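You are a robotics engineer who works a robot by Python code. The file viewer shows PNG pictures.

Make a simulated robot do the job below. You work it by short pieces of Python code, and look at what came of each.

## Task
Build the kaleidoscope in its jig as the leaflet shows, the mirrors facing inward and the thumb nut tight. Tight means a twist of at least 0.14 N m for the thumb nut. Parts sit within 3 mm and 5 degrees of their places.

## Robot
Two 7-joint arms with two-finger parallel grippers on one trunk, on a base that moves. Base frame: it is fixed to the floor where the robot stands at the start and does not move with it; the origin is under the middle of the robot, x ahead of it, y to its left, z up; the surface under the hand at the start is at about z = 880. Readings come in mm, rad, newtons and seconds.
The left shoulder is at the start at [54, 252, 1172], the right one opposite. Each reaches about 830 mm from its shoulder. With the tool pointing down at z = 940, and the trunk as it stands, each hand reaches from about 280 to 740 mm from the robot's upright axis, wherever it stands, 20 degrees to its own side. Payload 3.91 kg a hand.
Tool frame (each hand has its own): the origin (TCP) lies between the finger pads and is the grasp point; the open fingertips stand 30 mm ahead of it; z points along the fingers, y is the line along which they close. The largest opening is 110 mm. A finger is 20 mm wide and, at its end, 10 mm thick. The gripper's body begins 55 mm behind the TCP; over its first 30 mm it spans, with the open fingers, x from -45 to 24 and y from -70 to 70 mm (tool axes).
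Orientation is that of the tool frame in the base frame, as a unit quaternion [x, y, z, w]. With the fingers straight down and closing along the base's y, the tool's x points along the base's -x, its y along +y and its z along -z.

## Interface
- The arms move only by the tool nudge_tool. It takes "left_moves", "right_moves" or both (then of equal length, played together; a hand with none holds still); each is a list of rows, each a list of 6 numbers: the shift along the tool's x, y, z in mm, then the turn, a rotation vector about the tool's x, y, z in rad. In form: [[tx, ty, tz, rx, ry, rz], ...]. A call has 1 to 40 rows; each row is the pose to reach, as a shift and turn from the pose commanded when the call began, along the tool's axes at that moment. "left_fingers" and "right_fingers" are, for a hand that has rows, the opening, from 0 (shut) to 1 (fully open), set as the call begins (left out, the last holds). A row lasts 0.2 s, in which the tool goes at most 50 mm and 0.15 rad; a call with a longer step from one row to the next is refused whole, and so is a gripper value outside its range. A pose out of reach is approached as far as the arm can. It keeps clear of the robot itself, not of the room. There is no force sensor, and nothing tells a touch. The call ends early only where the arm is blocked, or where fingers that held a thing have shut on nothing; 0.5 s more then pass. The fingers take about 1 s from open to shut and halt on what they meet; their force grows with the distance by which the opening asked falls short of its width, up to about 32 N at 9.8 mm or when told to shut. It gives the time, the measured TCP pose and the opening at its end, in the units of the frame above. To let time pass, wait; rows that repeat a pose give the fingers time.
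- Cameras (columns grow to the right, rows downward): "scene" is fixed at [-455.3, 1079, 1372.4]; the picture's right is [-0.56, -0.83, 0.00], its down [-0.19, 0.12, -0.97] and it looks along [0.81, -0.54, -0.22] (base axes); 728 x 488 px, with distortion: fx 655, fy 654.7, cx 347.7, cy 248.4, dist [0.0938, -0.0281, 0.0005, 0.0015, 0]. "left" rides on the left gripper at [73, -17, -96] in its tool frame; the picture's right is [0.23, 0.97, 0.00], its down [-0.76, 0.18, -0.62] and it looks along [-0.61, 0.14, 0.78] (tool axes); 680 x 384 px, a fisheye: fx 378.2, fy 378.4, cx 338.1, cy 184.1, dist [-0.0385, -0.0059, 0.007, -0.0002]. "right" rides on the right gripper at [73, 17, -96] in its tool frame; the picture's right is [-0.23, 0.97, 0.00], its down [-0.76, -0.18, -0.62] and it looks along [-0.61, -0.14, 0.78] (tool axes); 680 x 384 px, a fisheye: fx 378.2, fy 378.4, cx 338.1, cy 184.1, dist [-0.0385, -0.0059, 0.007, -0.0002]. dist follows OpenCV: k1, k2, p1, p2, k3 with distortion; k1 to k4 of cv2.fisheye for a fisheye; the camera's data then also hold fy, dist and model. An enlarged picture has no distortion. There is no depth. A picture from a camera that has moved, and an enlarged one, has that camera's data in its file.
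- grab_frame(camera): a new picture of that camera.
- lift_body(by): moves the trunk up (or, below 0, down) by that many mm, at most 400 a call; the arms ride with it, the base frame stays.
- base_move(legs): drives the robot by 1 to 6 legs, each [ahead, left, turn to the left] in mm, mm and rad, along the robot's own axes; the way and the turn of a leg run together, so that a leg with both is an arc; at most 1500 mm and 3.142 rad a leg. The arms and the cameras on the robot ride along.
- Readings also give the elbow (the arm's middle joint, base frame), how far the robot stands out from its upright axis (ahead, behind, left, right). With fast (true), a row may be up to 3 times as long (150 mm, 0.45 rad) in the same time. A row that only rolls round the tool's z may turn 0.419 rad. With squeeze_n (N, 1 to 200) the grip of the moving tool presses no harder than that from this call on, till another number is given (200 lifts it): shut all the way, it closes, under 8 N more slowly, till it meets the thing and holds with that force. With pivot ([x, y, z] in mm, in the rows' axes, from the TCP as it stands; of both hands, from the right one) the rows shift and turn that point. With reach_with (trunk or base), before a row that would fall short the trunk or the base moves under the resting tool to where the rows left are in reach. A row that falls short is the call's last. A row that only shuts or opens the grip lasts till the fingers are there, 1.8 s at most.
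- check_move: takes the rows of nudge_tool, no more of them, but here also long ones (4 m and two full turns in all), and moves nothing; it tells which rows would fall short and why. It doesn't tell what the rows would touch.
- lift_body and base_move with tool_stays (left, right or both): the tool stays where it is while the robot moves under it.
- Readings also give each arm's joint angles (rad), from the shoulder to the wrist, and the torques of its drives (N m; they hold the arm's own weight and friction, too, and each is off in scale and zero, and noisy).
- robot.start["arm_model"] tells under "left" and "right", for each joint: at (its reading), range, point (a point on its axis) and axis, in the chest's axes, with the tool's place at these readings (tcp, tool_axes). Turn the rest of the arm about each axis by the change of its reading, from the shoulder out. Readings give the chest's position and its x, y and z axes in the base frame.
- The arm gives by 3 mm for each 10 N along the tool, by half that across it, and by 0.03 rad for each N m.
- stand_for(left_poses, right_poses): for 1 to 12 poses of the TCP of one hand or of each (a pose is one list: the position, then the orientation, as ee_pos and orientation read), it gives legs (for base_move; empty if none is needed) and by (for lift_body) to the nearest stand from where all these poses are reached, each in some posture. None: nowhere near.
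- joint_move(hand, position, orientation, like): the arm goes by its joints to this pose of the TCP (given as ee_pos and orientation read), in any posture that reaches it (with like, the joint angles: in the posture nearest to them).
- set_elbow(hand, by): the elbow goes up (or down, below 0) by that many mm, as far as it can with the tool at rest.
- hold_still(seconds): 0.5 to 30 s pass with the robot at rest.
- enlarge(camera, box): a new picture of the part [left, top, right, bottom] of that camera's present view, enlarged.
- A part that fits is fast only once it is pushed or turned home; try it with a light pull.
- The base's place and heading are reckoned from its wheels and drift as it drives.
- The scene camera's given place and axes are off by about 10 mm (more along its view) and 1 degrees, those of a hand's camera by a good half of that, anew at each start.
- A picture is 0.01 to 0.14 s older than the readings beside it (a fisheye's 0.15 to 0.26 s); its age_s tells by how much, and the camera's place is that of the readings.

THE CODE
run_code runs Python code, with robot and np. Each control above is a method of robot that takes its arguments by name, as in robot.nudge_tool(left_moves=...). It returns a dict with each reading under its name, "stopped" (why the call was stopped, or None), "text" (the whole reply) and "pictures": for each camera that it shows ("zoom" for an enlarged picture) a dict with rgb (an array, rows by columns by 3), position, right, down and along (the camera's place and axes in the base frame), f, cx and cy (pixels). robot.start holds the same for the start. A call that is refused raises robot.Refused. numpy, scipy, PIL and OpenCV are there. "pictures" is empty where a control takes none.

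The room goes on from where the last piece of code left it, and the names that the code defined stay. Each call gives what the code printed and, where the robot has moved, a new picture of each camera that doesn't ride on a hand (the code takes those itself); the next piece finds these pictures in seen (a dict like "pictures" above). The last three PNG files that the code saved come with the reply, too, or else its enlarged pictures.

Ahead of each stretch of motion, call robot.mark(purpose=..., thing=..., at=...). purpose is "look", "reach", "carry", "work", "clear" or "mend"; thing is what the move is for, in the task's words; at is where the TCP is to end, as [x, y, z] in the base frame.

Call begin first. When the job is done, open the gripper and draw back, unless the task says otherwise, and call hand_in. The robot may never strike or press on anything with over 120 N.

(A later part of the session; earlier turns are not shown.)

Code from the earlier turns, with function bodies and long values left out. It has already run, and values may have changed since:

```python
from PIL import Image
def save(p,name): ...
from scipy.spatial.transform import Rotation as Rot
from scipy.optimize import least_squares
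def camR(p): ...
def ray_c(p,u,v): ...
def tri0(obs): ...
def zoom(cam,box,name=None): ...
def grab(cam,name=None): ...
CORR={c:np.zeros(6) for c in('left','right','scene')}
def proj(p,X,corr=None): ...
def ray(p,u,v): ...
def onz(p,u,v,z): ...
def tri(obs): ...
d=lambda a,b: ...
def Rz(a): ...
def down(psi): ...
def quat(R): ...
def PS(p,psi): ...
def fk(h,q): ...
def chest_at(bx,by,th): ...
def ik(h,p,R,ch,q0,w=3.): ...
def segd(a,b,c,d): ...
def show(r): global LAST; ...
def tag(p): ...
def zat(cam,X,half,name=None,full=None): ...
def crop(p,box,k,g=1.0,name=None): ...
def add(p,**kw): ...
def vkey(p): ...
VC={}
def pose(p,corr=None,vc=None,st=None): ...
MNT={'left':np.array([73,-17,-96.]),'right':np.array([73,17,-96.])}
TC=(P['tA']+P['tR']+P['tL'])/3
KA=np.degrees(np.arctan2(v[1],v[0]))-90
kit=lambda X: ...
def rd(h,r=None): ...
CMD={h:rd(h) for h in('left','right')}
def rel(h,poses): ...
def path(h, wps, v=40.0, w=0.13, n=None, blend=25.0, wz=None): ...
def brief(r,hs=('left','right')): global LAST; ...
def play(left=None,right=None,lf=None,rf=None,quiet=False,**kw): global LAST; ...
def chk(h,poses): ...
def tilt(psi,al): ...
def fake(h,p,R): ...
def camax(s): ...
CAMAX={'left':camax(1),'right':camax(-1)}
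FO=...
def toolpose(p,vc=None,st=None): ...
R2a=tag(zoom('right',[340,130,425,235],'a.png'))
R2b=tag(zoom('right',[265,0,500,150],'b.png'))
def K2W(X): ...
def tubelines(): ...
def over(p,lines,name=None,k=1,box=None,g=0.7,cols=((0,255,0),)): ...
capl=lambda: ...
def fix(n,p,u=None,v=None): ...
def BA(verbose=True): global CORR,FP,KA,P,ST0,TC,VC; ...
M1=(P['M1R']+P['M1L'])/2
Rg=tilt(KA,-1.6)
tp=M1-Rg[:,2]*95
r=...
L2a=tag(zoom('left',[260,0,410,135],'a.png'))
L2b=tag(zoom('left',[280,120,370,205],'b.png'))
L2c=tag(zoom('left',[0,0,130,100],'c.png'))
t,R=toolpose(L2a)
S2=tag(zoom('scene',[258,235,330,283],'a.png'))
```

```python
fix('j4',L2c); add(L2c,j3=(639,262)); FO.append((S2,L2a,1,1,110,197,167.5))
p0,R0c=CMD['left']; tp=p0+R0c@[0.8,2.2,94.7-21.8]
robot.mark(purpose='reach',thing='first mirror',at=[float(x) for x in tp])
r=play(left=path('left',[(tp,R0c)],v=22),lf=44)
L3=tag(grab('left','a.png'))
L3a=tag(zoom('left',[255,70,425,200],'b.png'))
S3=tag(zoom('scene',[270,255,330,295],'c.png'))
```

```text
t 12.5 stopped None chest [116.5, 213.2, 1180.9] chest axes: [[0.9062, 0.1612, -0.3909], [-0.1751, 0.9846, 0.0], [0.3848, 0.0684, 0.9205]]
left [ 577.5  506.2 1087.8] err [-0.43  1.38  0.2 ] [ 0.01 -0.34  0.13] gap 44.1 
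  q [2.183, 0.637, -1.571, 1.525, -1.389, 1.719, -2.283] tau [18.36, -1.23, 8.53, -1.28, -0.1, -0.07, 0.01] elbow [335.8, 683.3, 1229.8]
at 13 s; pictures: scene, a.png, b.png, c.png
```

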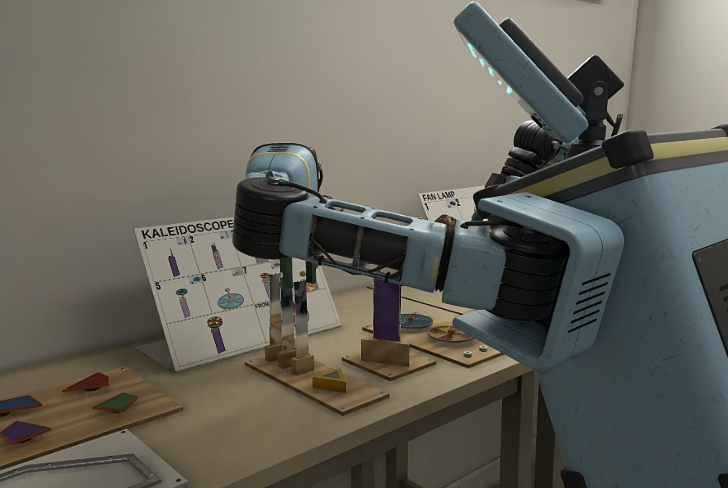

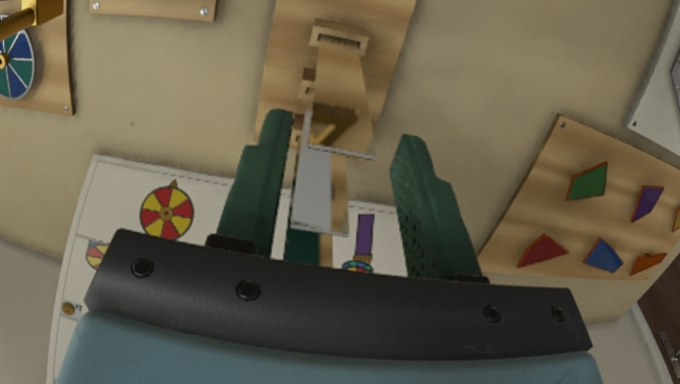

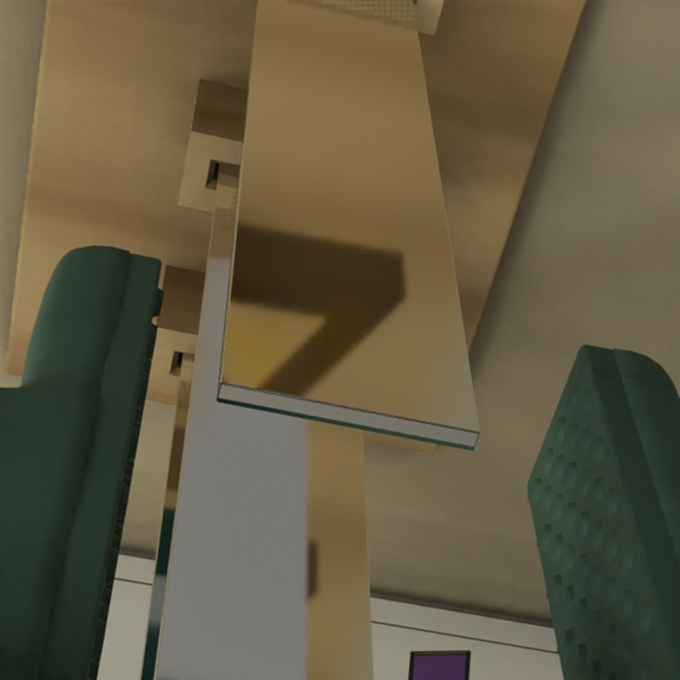

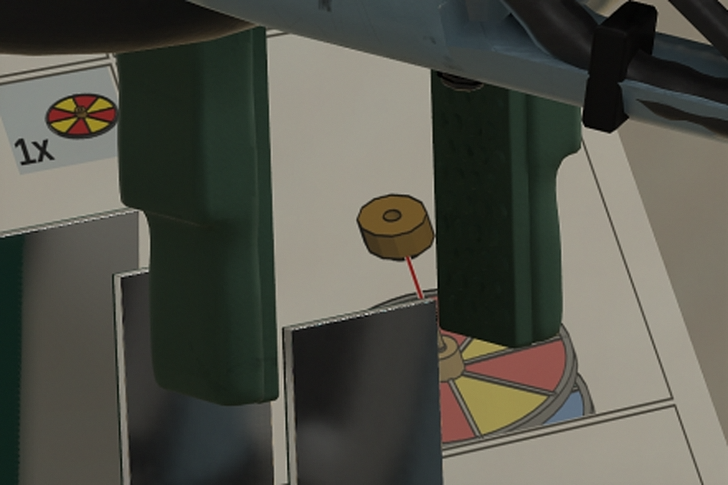

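```python
def tray(p,u,v):
    h=p['cam']; c=CORR[h]; return MNT[h]+CAMAX[h]@c[:3], CAMAX[h]@Rot.from_rotvec(c[3:]).as_matrix()@ray_c(p,u,v)
def tz(p,u,v,z):
    o,d_=tray(p,u,v); return o+d_*(z-o[2])/d_[2]
print(tz(L3a,218.5,392,22),tz(L3a,477.5,440.5,22),tz(L3a,162,260,30),tz(L3a,582,344,30),tz(L3a,526,491,30))
robot.mark(purpose='reach',thing='first mirror',at=[float(x) for x in CMD['left'][0]])
r=play(left=[CMD['left']],lf=0,squeeze_n=14)
L4a=tag(zoom('left',[255,10,425,200],'b.png'))
S4=tag(zoom('scene',[220,260,385,370],'c.png'))
```

```text
[  0.21 -14.77  22.  ] [ 0.29 12.98 22.  ] [  9.53 -22.76  30.  ] [ 9.63 22.56 30.  ] [-10.43  22.75  30.  ]
t 14.1 stopped None chest [116.5, 213.2, 1180.8] chest axes: [[0.9062, 0.1612, -0.3909], [-0.1751, 0.9845, 0.0], [0.3849, 0.0685, 0.9204]]
left [ 577.6  506.3 1087.6] err [-0.33  1.48  0.  ] [ 0.01 -0.34  0.13] gap 27.3 
  q [2.182, 0.637, -1.571, 1.525, -1.389, 1.719, -2.283] tau [18.86, -0.8, 8.4, -0.94, 0.04, -0.01, 0.03] elbow [335.8, 683.3, 1229.8]
at 14 s; pictures: scene, b.png, c.png
```

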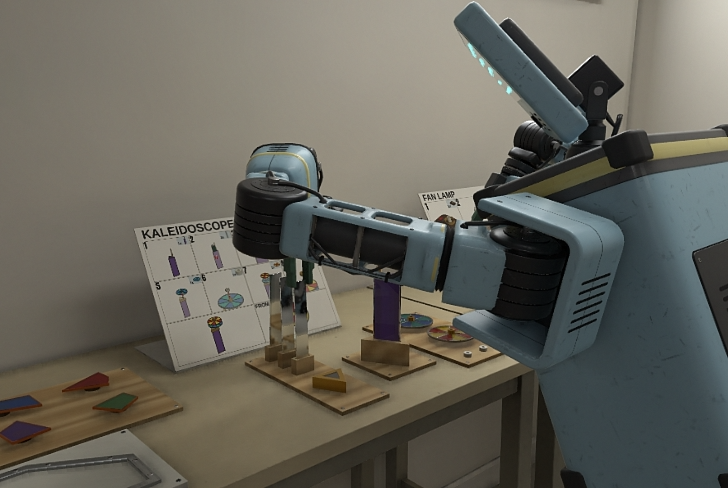

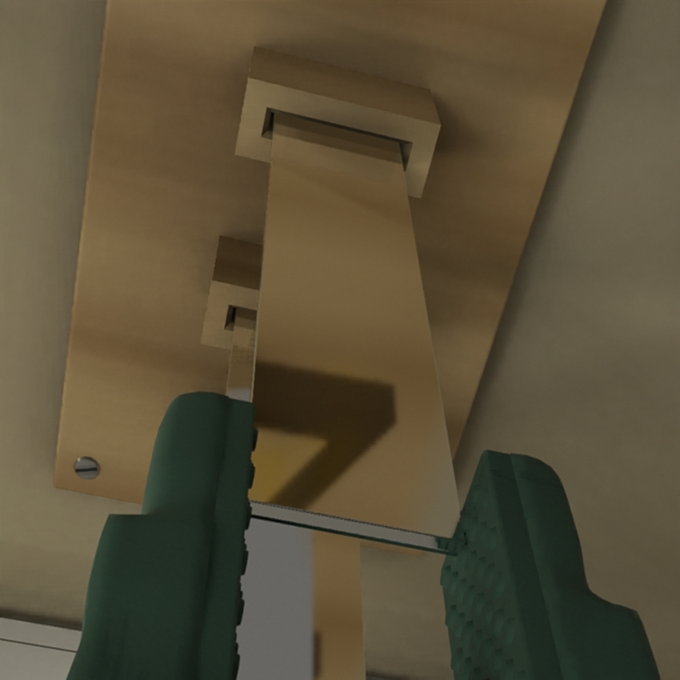

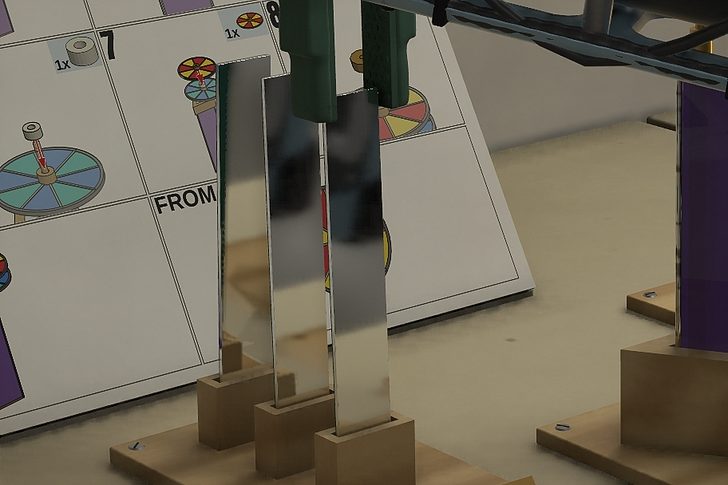

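```python
p0,R0c=CMD['left']; Rv=down(KA)
hov=K2W([11.0,0,207])+[-.5,1.5,0]
pa=path('left',[(p0-R0c[:,2]*65,R0c),(K2W([6,70,216]),Rv),(hov+[0,0,5],Rv),(hov,Rv)],v=28,blend=22)
for p,R in pa: print(kit(p+R[:,2]*199.5))
chk('left',pa)
```

```text
[  60.01  171.52 -158.19]
[  60.61  171.52 -136.6 ]
[  60.18  169.68 -110.48]
[ 54.49 158.67 -88.77]
[ 45.63 142.46 -69.53]
[ 36.76 126.25 -50.29]
[ 27.89 110.03 -31.04]
[ 19.03  93.82 -11.79]
[10.59 77.22  6.7 ]
[ 7.27 55.46 15.15]
[ 8.83 28.84 14.09]
[10.3   7.33 12.84]
[10.7   1.55  7.5 ]
every row is in reach
at 14 s; pictures: scene
```

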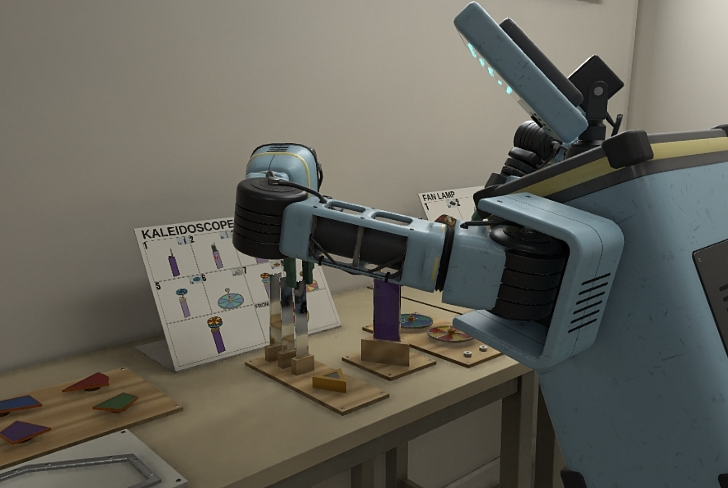

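```python
robot.mark(purpose='carry',thing='first mirror',at=[float(x) for x in K2W([11.4,0,33])])
r=play(left=pa)
def look3(X,hl=40,hr=42,hs=20):
    global zl,zr,zs
    zl=zat('left',X,hl,'a.png'); zr=zat('right',X,hr,'b.png'); zs=zat('scene',X,hs,'c.png')
look3(TC+[0,0,8])
```

```text
t 17.2 stopped None chest [117.4, 212.7, 1178.4] chest axes: [[0.9051, 0.161, -0.3936], [-0.1751, 0.9845, -0.0001], [0.3875, 0.069, 0.9193]]
left [ 546.8  331.1 1264.6] err [0.66 1.93 0.44] [-0.11 -0.12  0.14] gap 27.3 
  q [2.559, 0.209, -1.567, 1.258, -1.051, 1.852, -2.058] tau [17.52, 2.38, 6.94, -2.59, 0.03, -0.01, 0.03] elbow [355.3, 551.5, 1356.8]
at 17 s; pictures: scene, a.png, b.png, c.png
```

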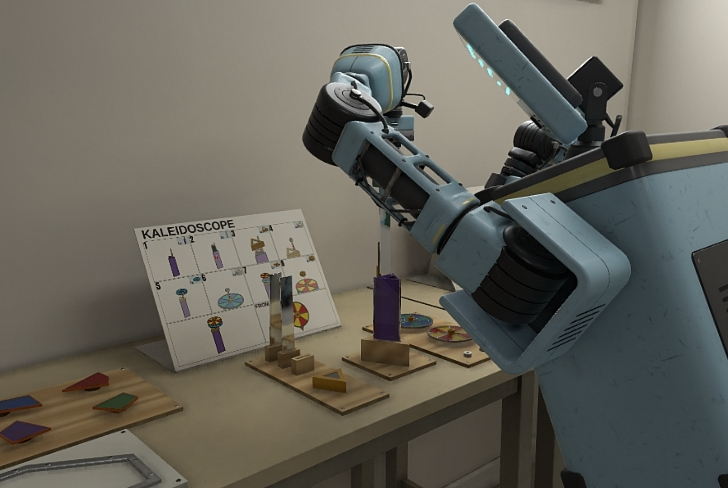

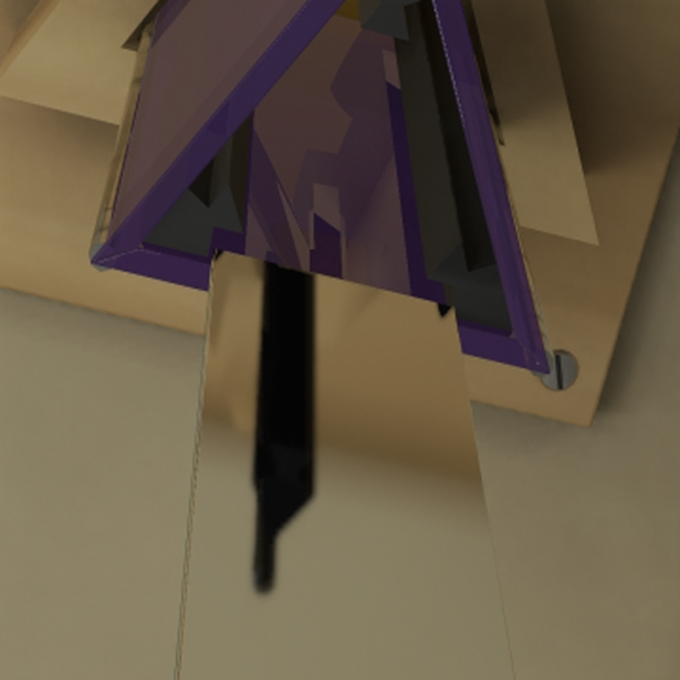

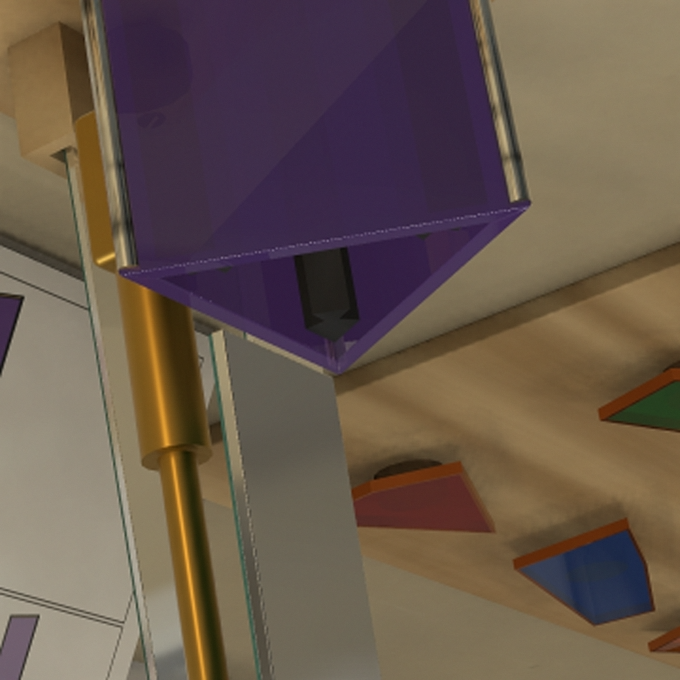

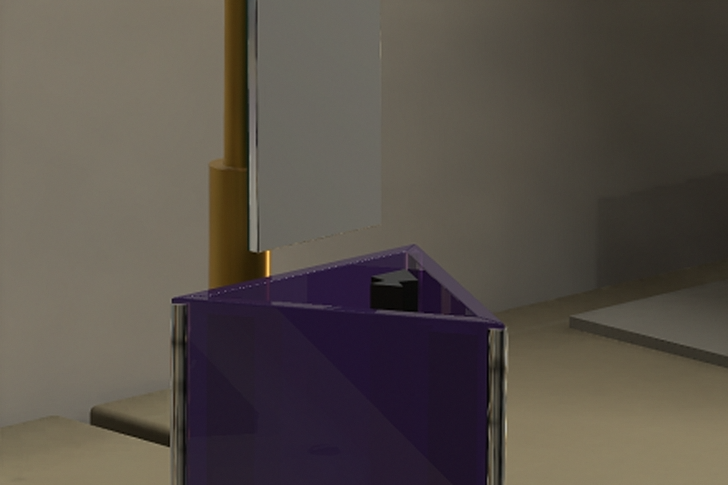

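```python
RIM={'tA':[-31.9,0,0],'tR':[15.95,-27.63,0],'tL':[15.95,27.63,0]}
def reg(p,**kw):
    # register this picture on the tube: returns a picture copy with a fixed own pose
    q=dict(p)
    if p['cam']=='right' and vkey(p) not in VC and np.linalg.norm(p['position']-R2a['position'])<10: o,R=pose(R2a)
    else: o,R=pose(p)
    X=np.array([K2W(RIM[k]) if k in RIM else P[k] for k in kw]); D=np.array([ray_c(p,*uv) for uv in kw.values()]); w=np.array([.12 if k in RIM else .3 for k in kw])
    def f(x):
        Y=(X-o-x[:3])@(Rot.from_rotvec(x[3:]).as_matrix()@R)
        return np.r_[(np.cross(D,Y)/w[:,None]).ravel(),x[:3]/1.5,x[3:]/(.001 if p['cam']=='scene' else .004)]
    s=least_squares(f,np.zeros(6)); q['fix']=(o+s.x[:3],Rot.from_rotvec(s.x[3:]).as_matrix()@R)
    print(p['cam'],'reg',s.x[:3],np.degrees(s.x[3:]),np.linalg.norm(s.fun[:-6].reshape(-1,3),axis=1)*w)
    return q
_pose=pose
def pose(p,corr=None,vc=None,st=None):
    if 'fix' in p and corr is None: return p['fix']
    return _pose(p,corr,vc,st)
def toolfix(q):
    o,R=q['fix']; h=q['cam']; c=CORR[h]; Rc=R@Rot.from_rotvec(c[3:]).as_matrix().T; Rt=Rc@CAMAX[h].T; return o-Rc@c[:3]-Rt@MNT[h],Rt
MW,MT=13.85,1.05
def fitmirror(wall,pts,edges):
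    # mirror frame: origin bottom centre, x outward (back), y along wall, z up. pts: (pic,sx,sy,z,u,v); edges: (pic,sx,sy,u,v)
    Rw=Rz(KA+wall)
    def tf(x): return TC+Rw@x[:3],Rw@Rot.from_rotvec(x[3:6]).as_matrix()
    def f(x):
        t,R=tf(x); r=[]
        for p,sx,sy,z,u,v in pts:
            o,d_=ray(p,u,v); r+=list(np.cross(d_,t+R@[sx*MT,sy*x[6],z]-o))
        for p,sx,sy,u,v in edges:
            o,d_=ray(p,u,v); n=np.cross(d_,R[:,2]); r.append((t+R@[sx*MT,sy*x[6],0]-o)@n/np.linalg.norm(n))
        return np.r_[r,x[3:6]*2,(x[6]-MW)]
    s=least_squares(f,[11.4,0,5,0,0,0,MW]); x=s.x
    print('bottom (n,t,z)',x[:3],'rot deg',np.degrees(x[3:6]),'half width',x[6],'\nres',np.linalg.norm(s.fun[:3*len(pts)].reshape(-1,3),axis=1),s.fun[3*len(pts):-4])
    return tf(x)
def mlines(t,R,Lm=175):
    c=[t+R@[sx*MT,sy*MW,0] for sx,sy in((1,1),(1,-1),(-1,-1),(-1,1))]
    return [c+[c[0]]]+[[x,x+R[:,2]*Lm] for x in c]
def slotlines(z=-3):
    return [K2W(np.array([[13,-14.5,z],[9.8,-14.5,z],[9.8,14.5,z],[13,14.5,z],[13,-14.5,z]])@Rz(a).T) for a in(0,120,240)]
ql=reg(zl,tR=(90,263),tL=(552,374),j4=(559,369)); qr=reg(zr,tA=(531,206),tR=(118,273),tL=(338,374)); qs=reg(zs,tA=(506,325),tR=(414,244),tL=(171,299))
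zl2=tag(zoom('left',[255,70,425,200])); zl2['fix']=ql['fix']
mt,mR=fitmirror(0,[(ql,-1,-1,0,216,249),(ql,-1,1,0,455,306),(qr,-1,-1,0,224,330),(qr,1,-1,0,211,333),(qs,-1,1,0,259,252),(qs,1,1,0,249,250),(qs,-1,-1,0,382,225)],
 [(ql,-1,-1,181,679),(ql,-1,1,514,679),(qr,1,-1,258,679),(qr,-1,-1,274,679),(qr,-1,1,380,679),(qr,-1,1,334,376),(qs,1,1,247,0),(qs,-1,1,257,0),(qs,-1,-1,380,0)])
t,R=toolfix(ql); print('tool',kit(t),t-CMD['left'][0],np.degrees(Rot.from_matrix(R@CMD['left'][1].T).as_rotvec()),'bottom in tool',R.T@(mt-t),'top in tool',R.T@(mt+mR[:,2]*176-t))
over(ql,tubelines()+slotlines()+mlines(mt,mR),'a.png',2,(70,120,590,440),0.6); 
A=over(qs,tubelines()+mlines(mt,mR),None,2,(150,150,530,350));B=over(qr,tubelines()+mlines(mt,mR),None,2,(100,220,480,470)); Image.fromarray(np.vstack([A,B])).save('b.png'); _=over(zl2,mlines(mt,mR),'c.png')
```

```text
left reg [ 0.22 -2.04 -0.16] [ 0.02  0.06 -0.1 ] [0.03 0.05 0.15]
right reg [ 0.67 -1.41 -0.26] [ 0.11 -0.56  0.95] [0.26 0.16 0.34]
scene reg [ 0.44  0.06 -0.19] [ 0.01 -0.   -0.02] [0.13 0.11 0.03]
bottom (n,t,z) [10.53  0.27  6.63] rot deg [-0.3   0.8  -0.46] half width 13.866428366211164 
res [0.41 0.44 0.08 0.2  0.13 0.24 0.12] [-0.12 -0.16  0.08  0.34  0.15  0.18  0.22  0.06  0.28]
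tool [ 12.1    1.07 205.94] [ 1.45 -0.29 -1.06] [-0.09  0.08  0.1 ] bottom in tool [  1.26  -0.54 199.32] top in tool [-0.92  0.14 23.33]
at 17 s; pictures: a.png, b.png, c.png
```

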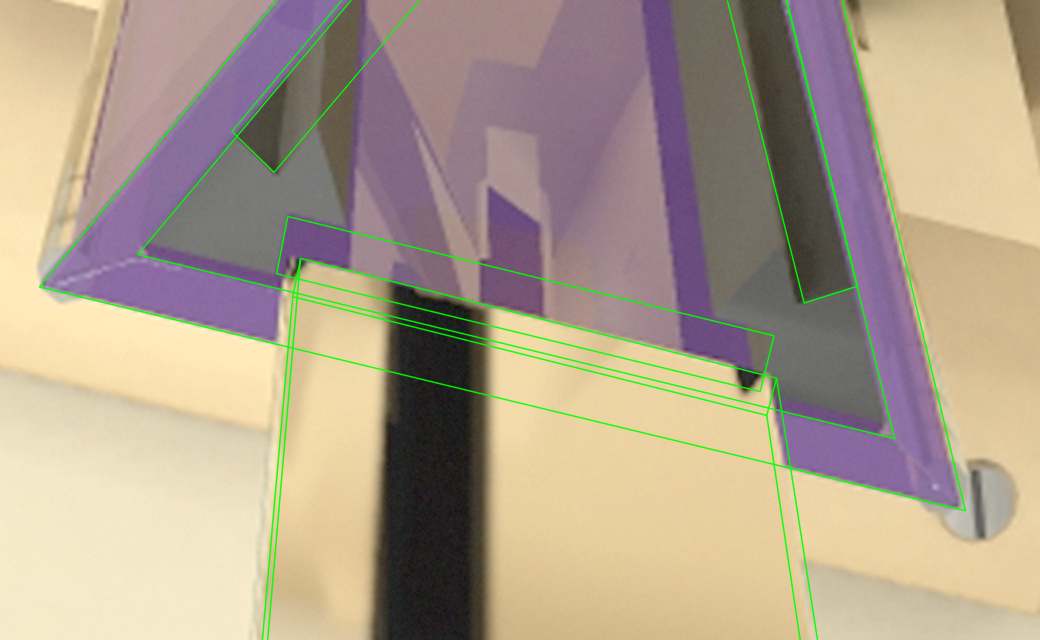

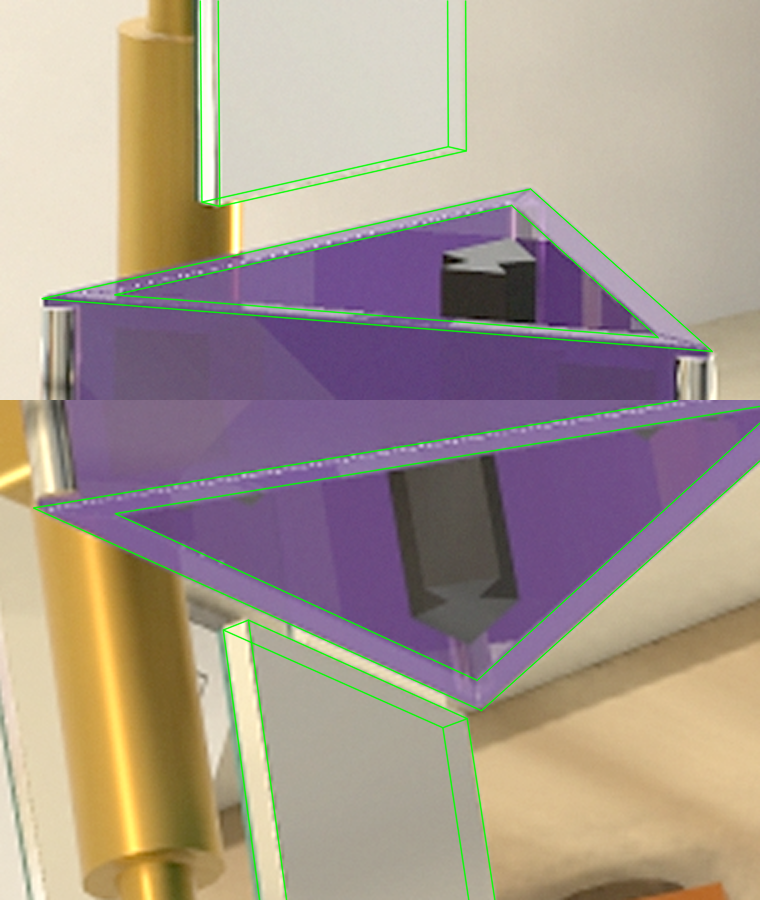

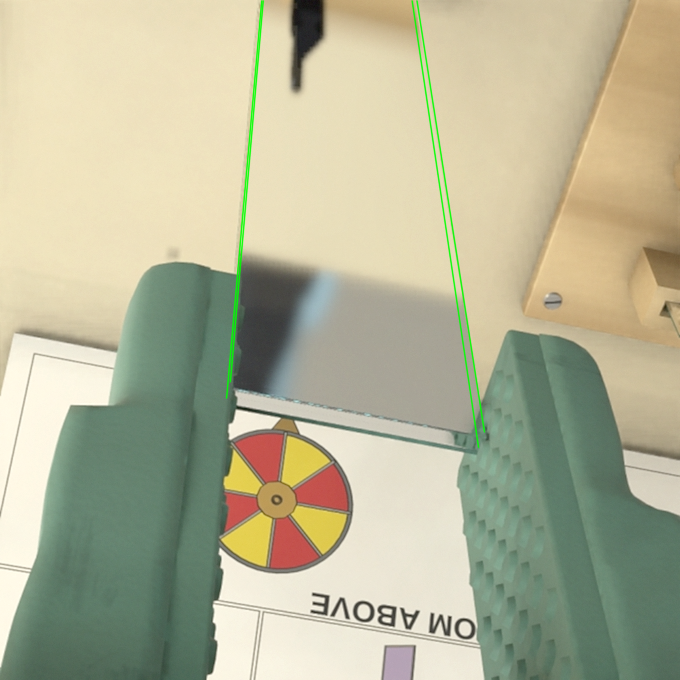

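```python
def shifted(h,piv,dp,rv,base=None):
    p,R=base or CMD[h]; Q=Rot.from_rotvec(np.radians(rv)).as_matrix(); return piv+Q@(p-piv)+dp,Q@R
Rw=Rz(KA)
tg=shifted('left',mt,Rw@[0.95,-0.05,-8.0],Rw@[0.1,-0.55,0.3])
r=play(left=path('left',[(tg[0]+[0,0,4],tg[1]),tg],v=8,blend=2))
look3(TC+[0,0,4])
```

```text
t 18.2 stopped None chest [117.3, 212.5, 1178.4] chest axes: [[0.9051, 0.161, -0.3935], [-0.1751, 0.9846, 0.0001], [0.3874, 0.0688, 0.9193]]
left [ 545.2  329.6 1256.3] err [-0.02  0.96  0.15] [ 0.06  0.43 -0.16] gap 27.3 
  q [2.55, 0.215, -1.571, 1.29, -1.061, 1.836, -2.042] tau [17.39, 2.7, 6.91, -3.09, -0.02, 0.08, 0.0] elbow [355.6, 555.2, 1352.5]
at 18 s; pictures: scene, a.png, b.png, c.png
```

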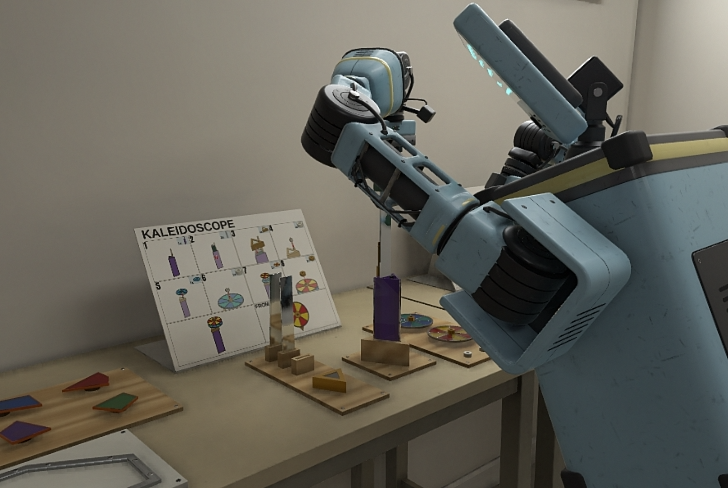

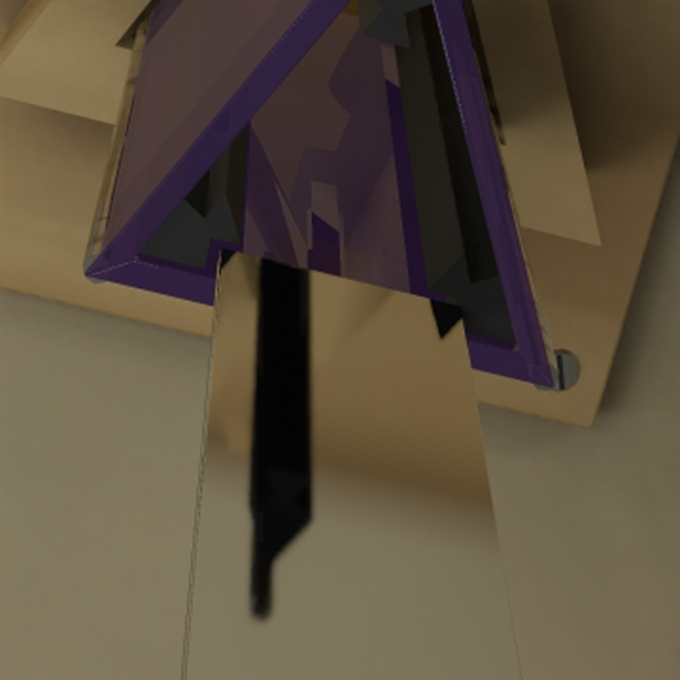

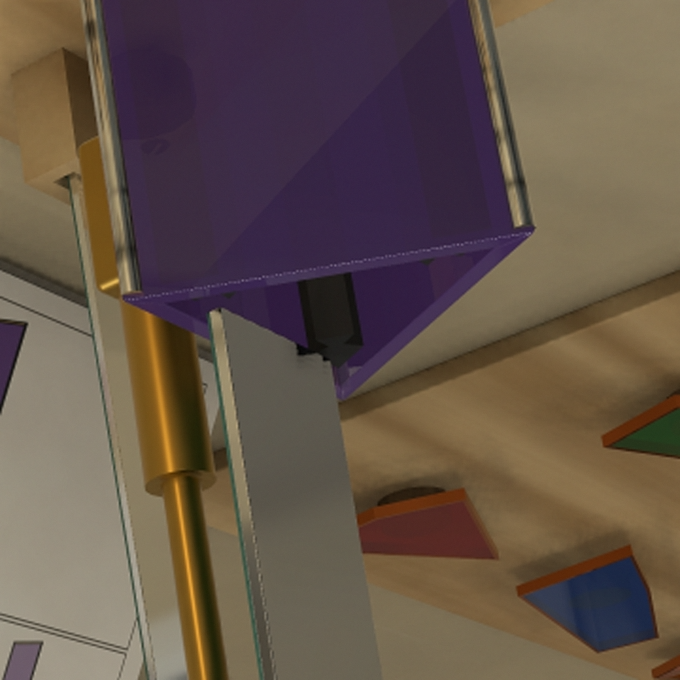

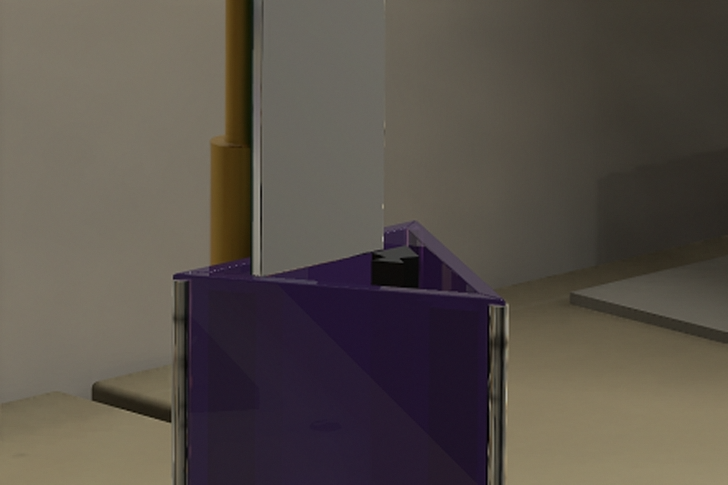

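```python
ql=reg(zl,tR=(82,274),tL=(557,388),j4=(561,369.5)); qr=reg(zr,tA=(536,232),tR=(122,298),tL=(342,400)); qs=reg(zs,tA=(508,302),tR=(415,220.5),tL=(172.5,276))
mt,mR=fitmirror(0,[(ql,-1,-1,0,221,249),(ql,-1,1,0,463,305),(qr,-1,-1,0,222,308.5),(qr,1,-1,0,209,312),(qs,-1,1,0,263,277),(qs,-1,-1,0,385,249)],
 [(ql,-1,-1,188,679),(ql,-1,1,522,679),(qr,1,-1,260,679),(qr,-1,-1,276,679),(qr,-1,1,383,679),(qr,-1,1,333,365),(qs,1,1,252,0),(qs,-1,1,262,0),(qs,-1,-1,385,0)])
t,R=toolfix(ql); print('tool',kit(t),t-CMD['left'][0],np.degrees(Rot.from_matrix(R@CMD['left'][1].T).as_rotvec()),'bottom in tool',R.T@(mt-t))
A=crop(ql,(170,190,290,310),5,.5);B=crop(ql,(400,240,520,360),5,.5); Image.fromarray(np.hstack([A,B])).save('a.png')
vl=[K2W([RIM[k],np.array(RIM[k])-[0,0,128]]) for k in RIM]
sv=tag(zoom('scene',[335,270,440,340])); over(sv,vl,'b.png',2,(250,0,480,485)); _=over(R2b,vl,'c.png',2,(170,280,400,640))
```

```text
left reg [ 1.42 -0.81 -0.77] [-0.1   0.01  0.  ] [0.04 0.05 0.09]
right reg [ 1.06 -1.06 -0.21] [ 0.09 -0.66  0.99] [0.29 0.16 0.35]
scene reg [ 1.03 -0.08 -0.17] [ 0.02  0.   -0.02] [0.25 0.19 0.09]
bottom (n,t,z) [10.5   0.58 -0.85] rot deg [-0.12  0.08  0.15] half width 13.812604770145088 
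res [0.59 0.56 0.34 0.09 0.55 0.65] [ 0.21 -0.17 -0.18  0.09 -0.05  0.03  0.04 -0.11 -0.27]
tool [ 11.62   1.02 196.83] [ 1.9   0.12 -2.16] [ 0.15  0.27 -0.13] bottom in tool [  2.17  -1.4  197.67]
at 18 s; pictures: a.png, b.png, c.png
```

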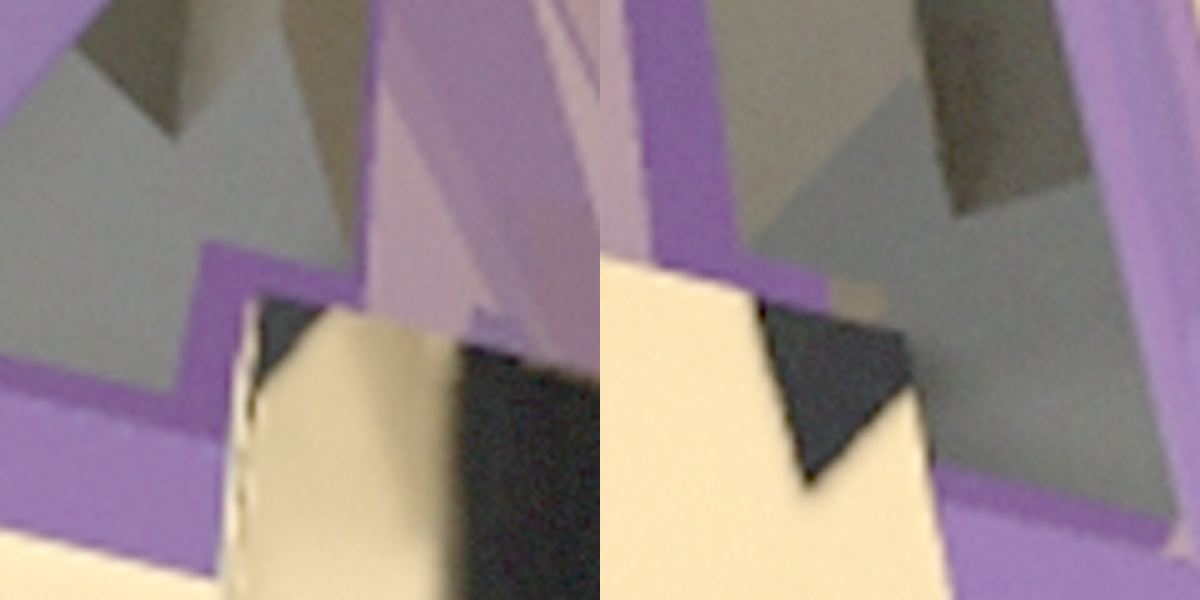

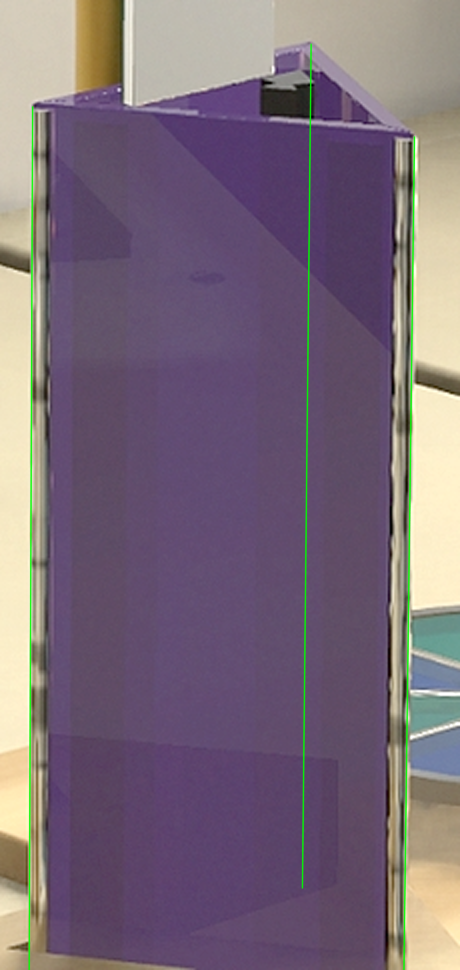

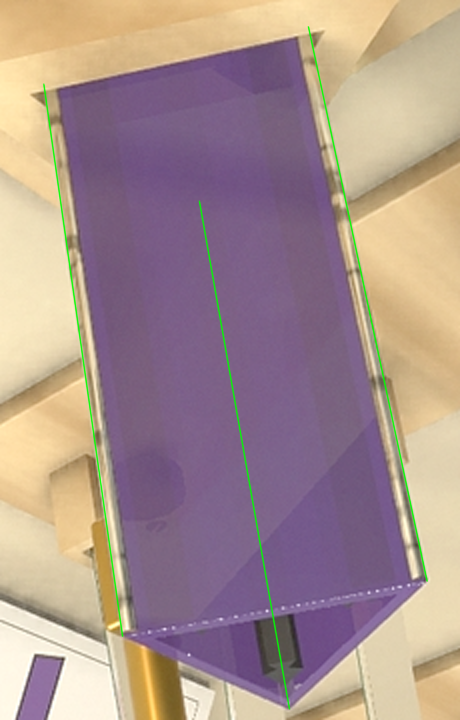

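```python
old=(zl,zr,zs)
look3(TC+[0,0,4])
for a_,b_ in zip(old,(zl,zr,zs)):
    print(a_['position'],b_['position'],a_['cx'],b_['cx'],a_['cy'],b_['cy'],a_['age_s'],b_['age_s'],np.abs(a_['rgb'].astype(int)-b_['rgb']).mean())
```

```text
[ 475.2  302.4 1350.3] [ 475.2  302.4 1350.3] 333.6 333.6 1380.8 1380.8 0.186 0.186 14.684135668973472
[ 414.6   28.7 1196.1] [ 414.6   28.7 1196.1] 61.6 61.6 463.4 463.4 0.185 0.185 6.766172866205306
[-455.3 1079.  1372.4] [-455.3 1079.  1372.4] -137.2 -137.2 -76.2 -76.2 0.025 0.025 0.8004729806276198
at 18 s; pictures: a.png, b.png, c.png
```

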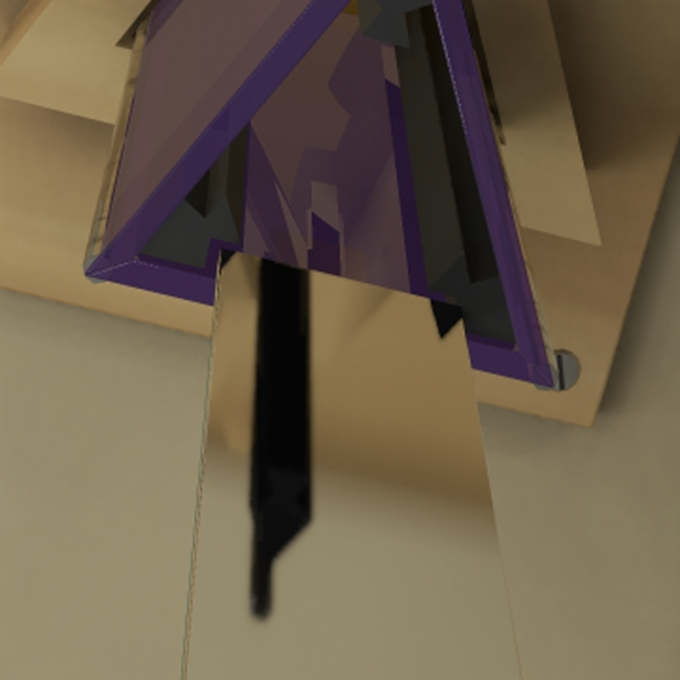

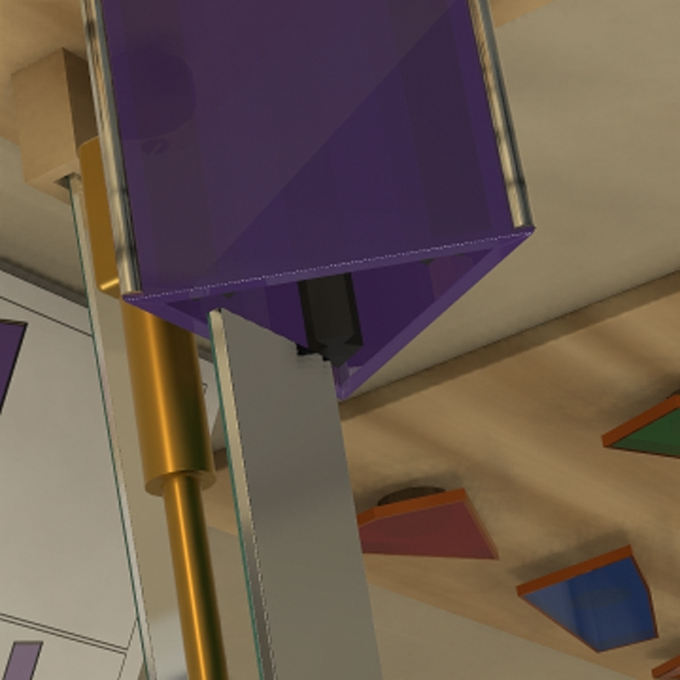

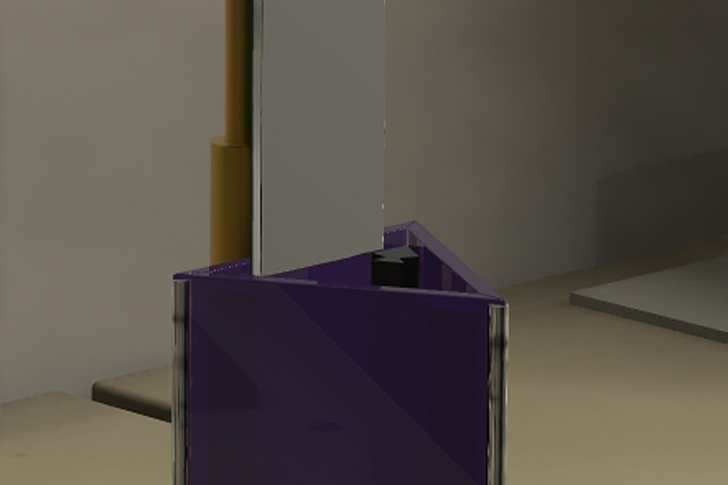

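```python
r=robot.hold_still(seconds=0.5); brief(r,['left'])
look3(TC+[0,0,4])
```

```text
t 18.7 stopped None chest [117.3, 212.5, 1178.4] 
left [ 545.4  329.8 1256.2] err [0.18 1.16 0.05] [ 0.06  0.43 -0.16] gap 27.3 
  q [2.55, 0.216, -1.571, 1.29, -1.061, 1.836, -2.042] tau [17.77, 2.23, 7.05, -2.83, -0.02, 0.04, 0.04] elbow [360.1, 554.3, 1353.1]
at 19 s; pictures: scene, a.png, b.png, c.png
```

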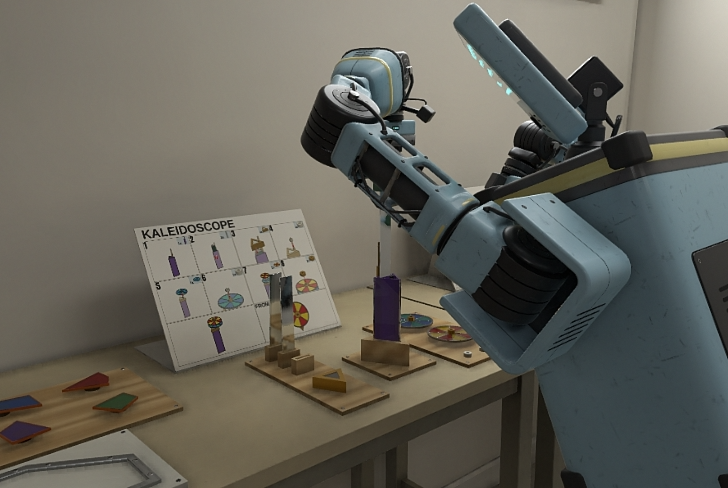

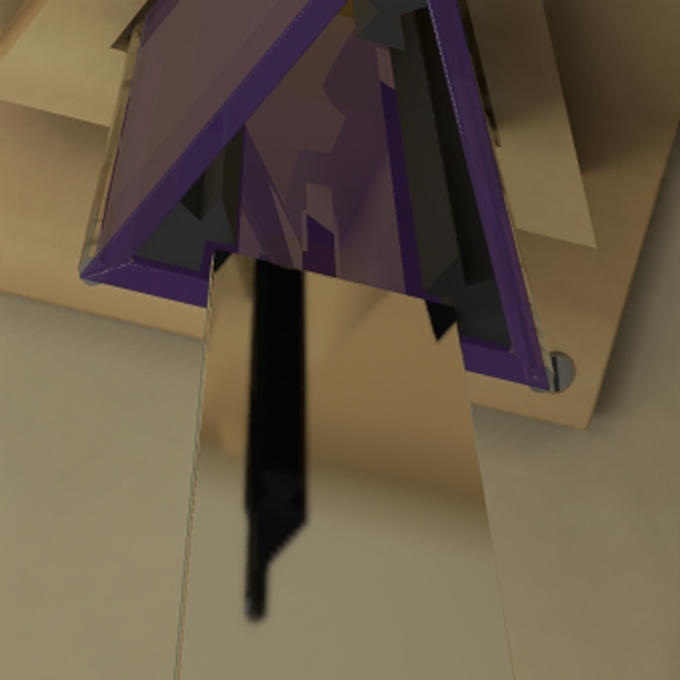

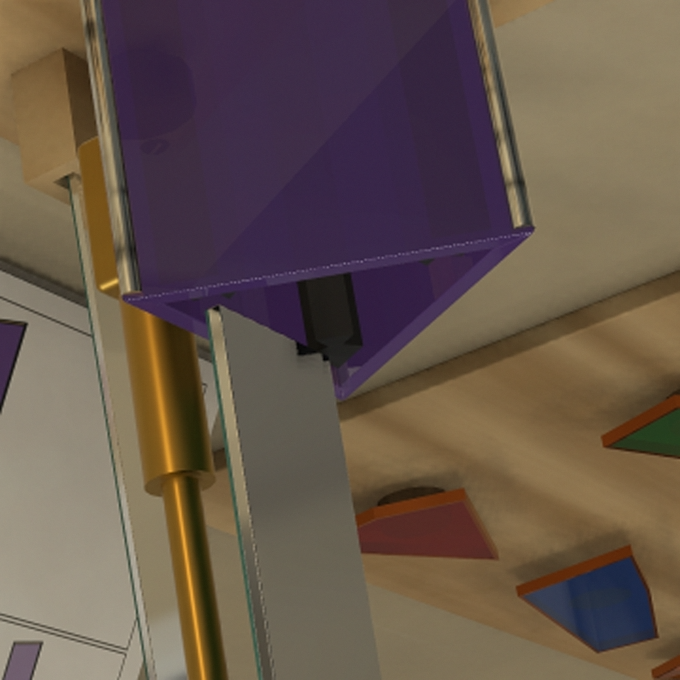

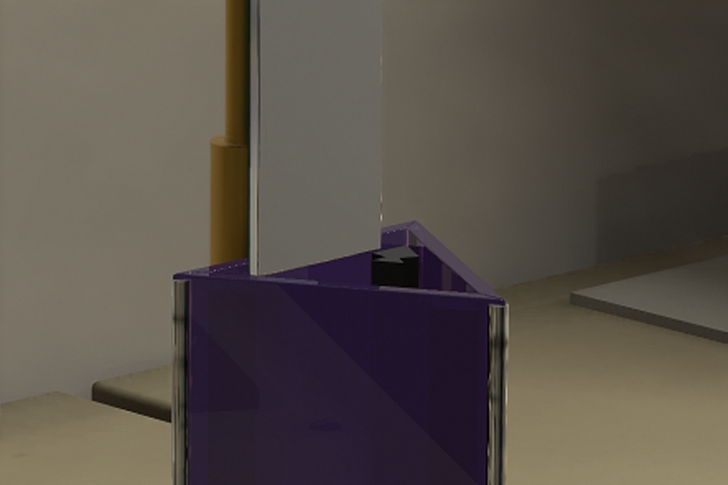

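```python
ql=reg(zl,tR=(77,276),tL=(552,390.5),j4=(556,372)); qr=reg(zr,tA=(536,232),tR=(122,298),tL=(342,400)); qs=reg(zs,tA=(507.5,302),tR=(415,220.5),tL=(172,276))
mt,mR=fitmirror(0,[(ql,-1,-1,0,214,251),(ql,-1,1,0,455,307.5),(qr,-1,-1,0,220,307),(qr,1,-1,0,207,311),(qs,-1,1,0,260,277),(qs,-1,-1,0,382,249)],
 [(ql,-1,-1,181,679),(ql,-1,1,514,679),(qr,1,-1,258,679),(qr,-1,-1,274,679),(qr,-1,1,381,679),(qr,-1,1,330,365),(qs,1,1,249,0),(qs,-1,1,259,0),(qs,-1,-1,382,0)])
t,R=toolfix(ql); print('tool',kit(t),t-CMD['left'][0],np.degrees(Rot.from_matrix(R@CMD['left'][1].T).as_rotvec()),'bottom in tool',R.T@(mt-t))
A=crop(ql,(170,190,290,310),5,.5);B=crop(ql,(400,240,520,360),5,.5); Image.fromarray(np.hstack([A,B])).save('a.png')
```

```text
left reg [ 1.38 -0.69 -1.57] [-0.02  0.01  0.01] [0.06 0.08 0.09]
right reg [ 1.06 -1.06 -0.21] [ 0.09 -0.66  0.99] [0.29 0.16 0.35]
scene reg [ 1.   -0.24 -0.18] [ 0.02  0.   -0.02] [0.22 0.15 0.11]
bottom (n,t,z) [10.83  0.54 -1.07] rot deg [-0.2   0.2  -0.05] half width 13.821523693033912 
res [0.36 0.23 0.24 0.05 0.31 0.35] [ 0.07 -0.15 -0.11  0.16  0.07 -0.05  0.11 -0.03 -0.1 ]
tool [ 11.54   1.06 196.98] [ 1.82  0.15 -2.01] [ 0.06  0.28 -0.09] bottom in tool [  1.67  -1.19 198.04]
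at 19 s; pictures: a.png
```

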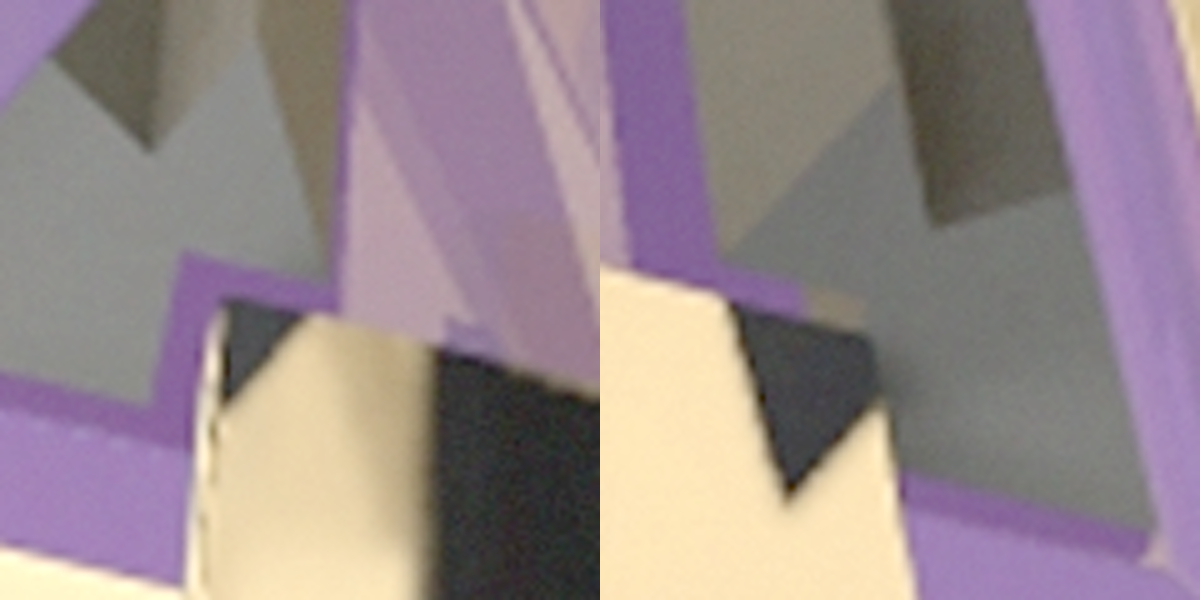

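```python
def steps(h,Rw,ds):
    p,R=CMD[h]; return [(p+Rw@np.array(x,float),R) for x in ds]
r=play(left=steps('left',Rw,[[.5,-.4,-.2],[.7,-.55,-.6],[.7,-.55,-1.3],[.7,-.55,-2.4],[.7,-.55,-3.8],[.7,-.55,-5.2],[.7,-.55,-6]]))
look3(TC+[0,0,4])
```

```text
t 20.9 stopped None chest [117.3, 212.6, 1178.4] chest axes: [[0.9051, 0.161, -0.3935], [-0.1751, 0.9845, 0.0], [0.3874, 0.0689, 0.9193]]
left [ 546.   328.6 1248.8] err [ 0.01  0.42 -1.35] [ 0.1  -0.02 -0.16] gap 27.3 
  q [2.541, 0.223, -1.573, 1.312, -1.07, 1.819, -2.032] tau [17.59, 1.2, 7.09, -3.08, -0.03, -0.22, 0.05] elbow [357.0, 556.6, 1347.7]
at 21 s; pictures: scene, a.png, b.png, c.png
```

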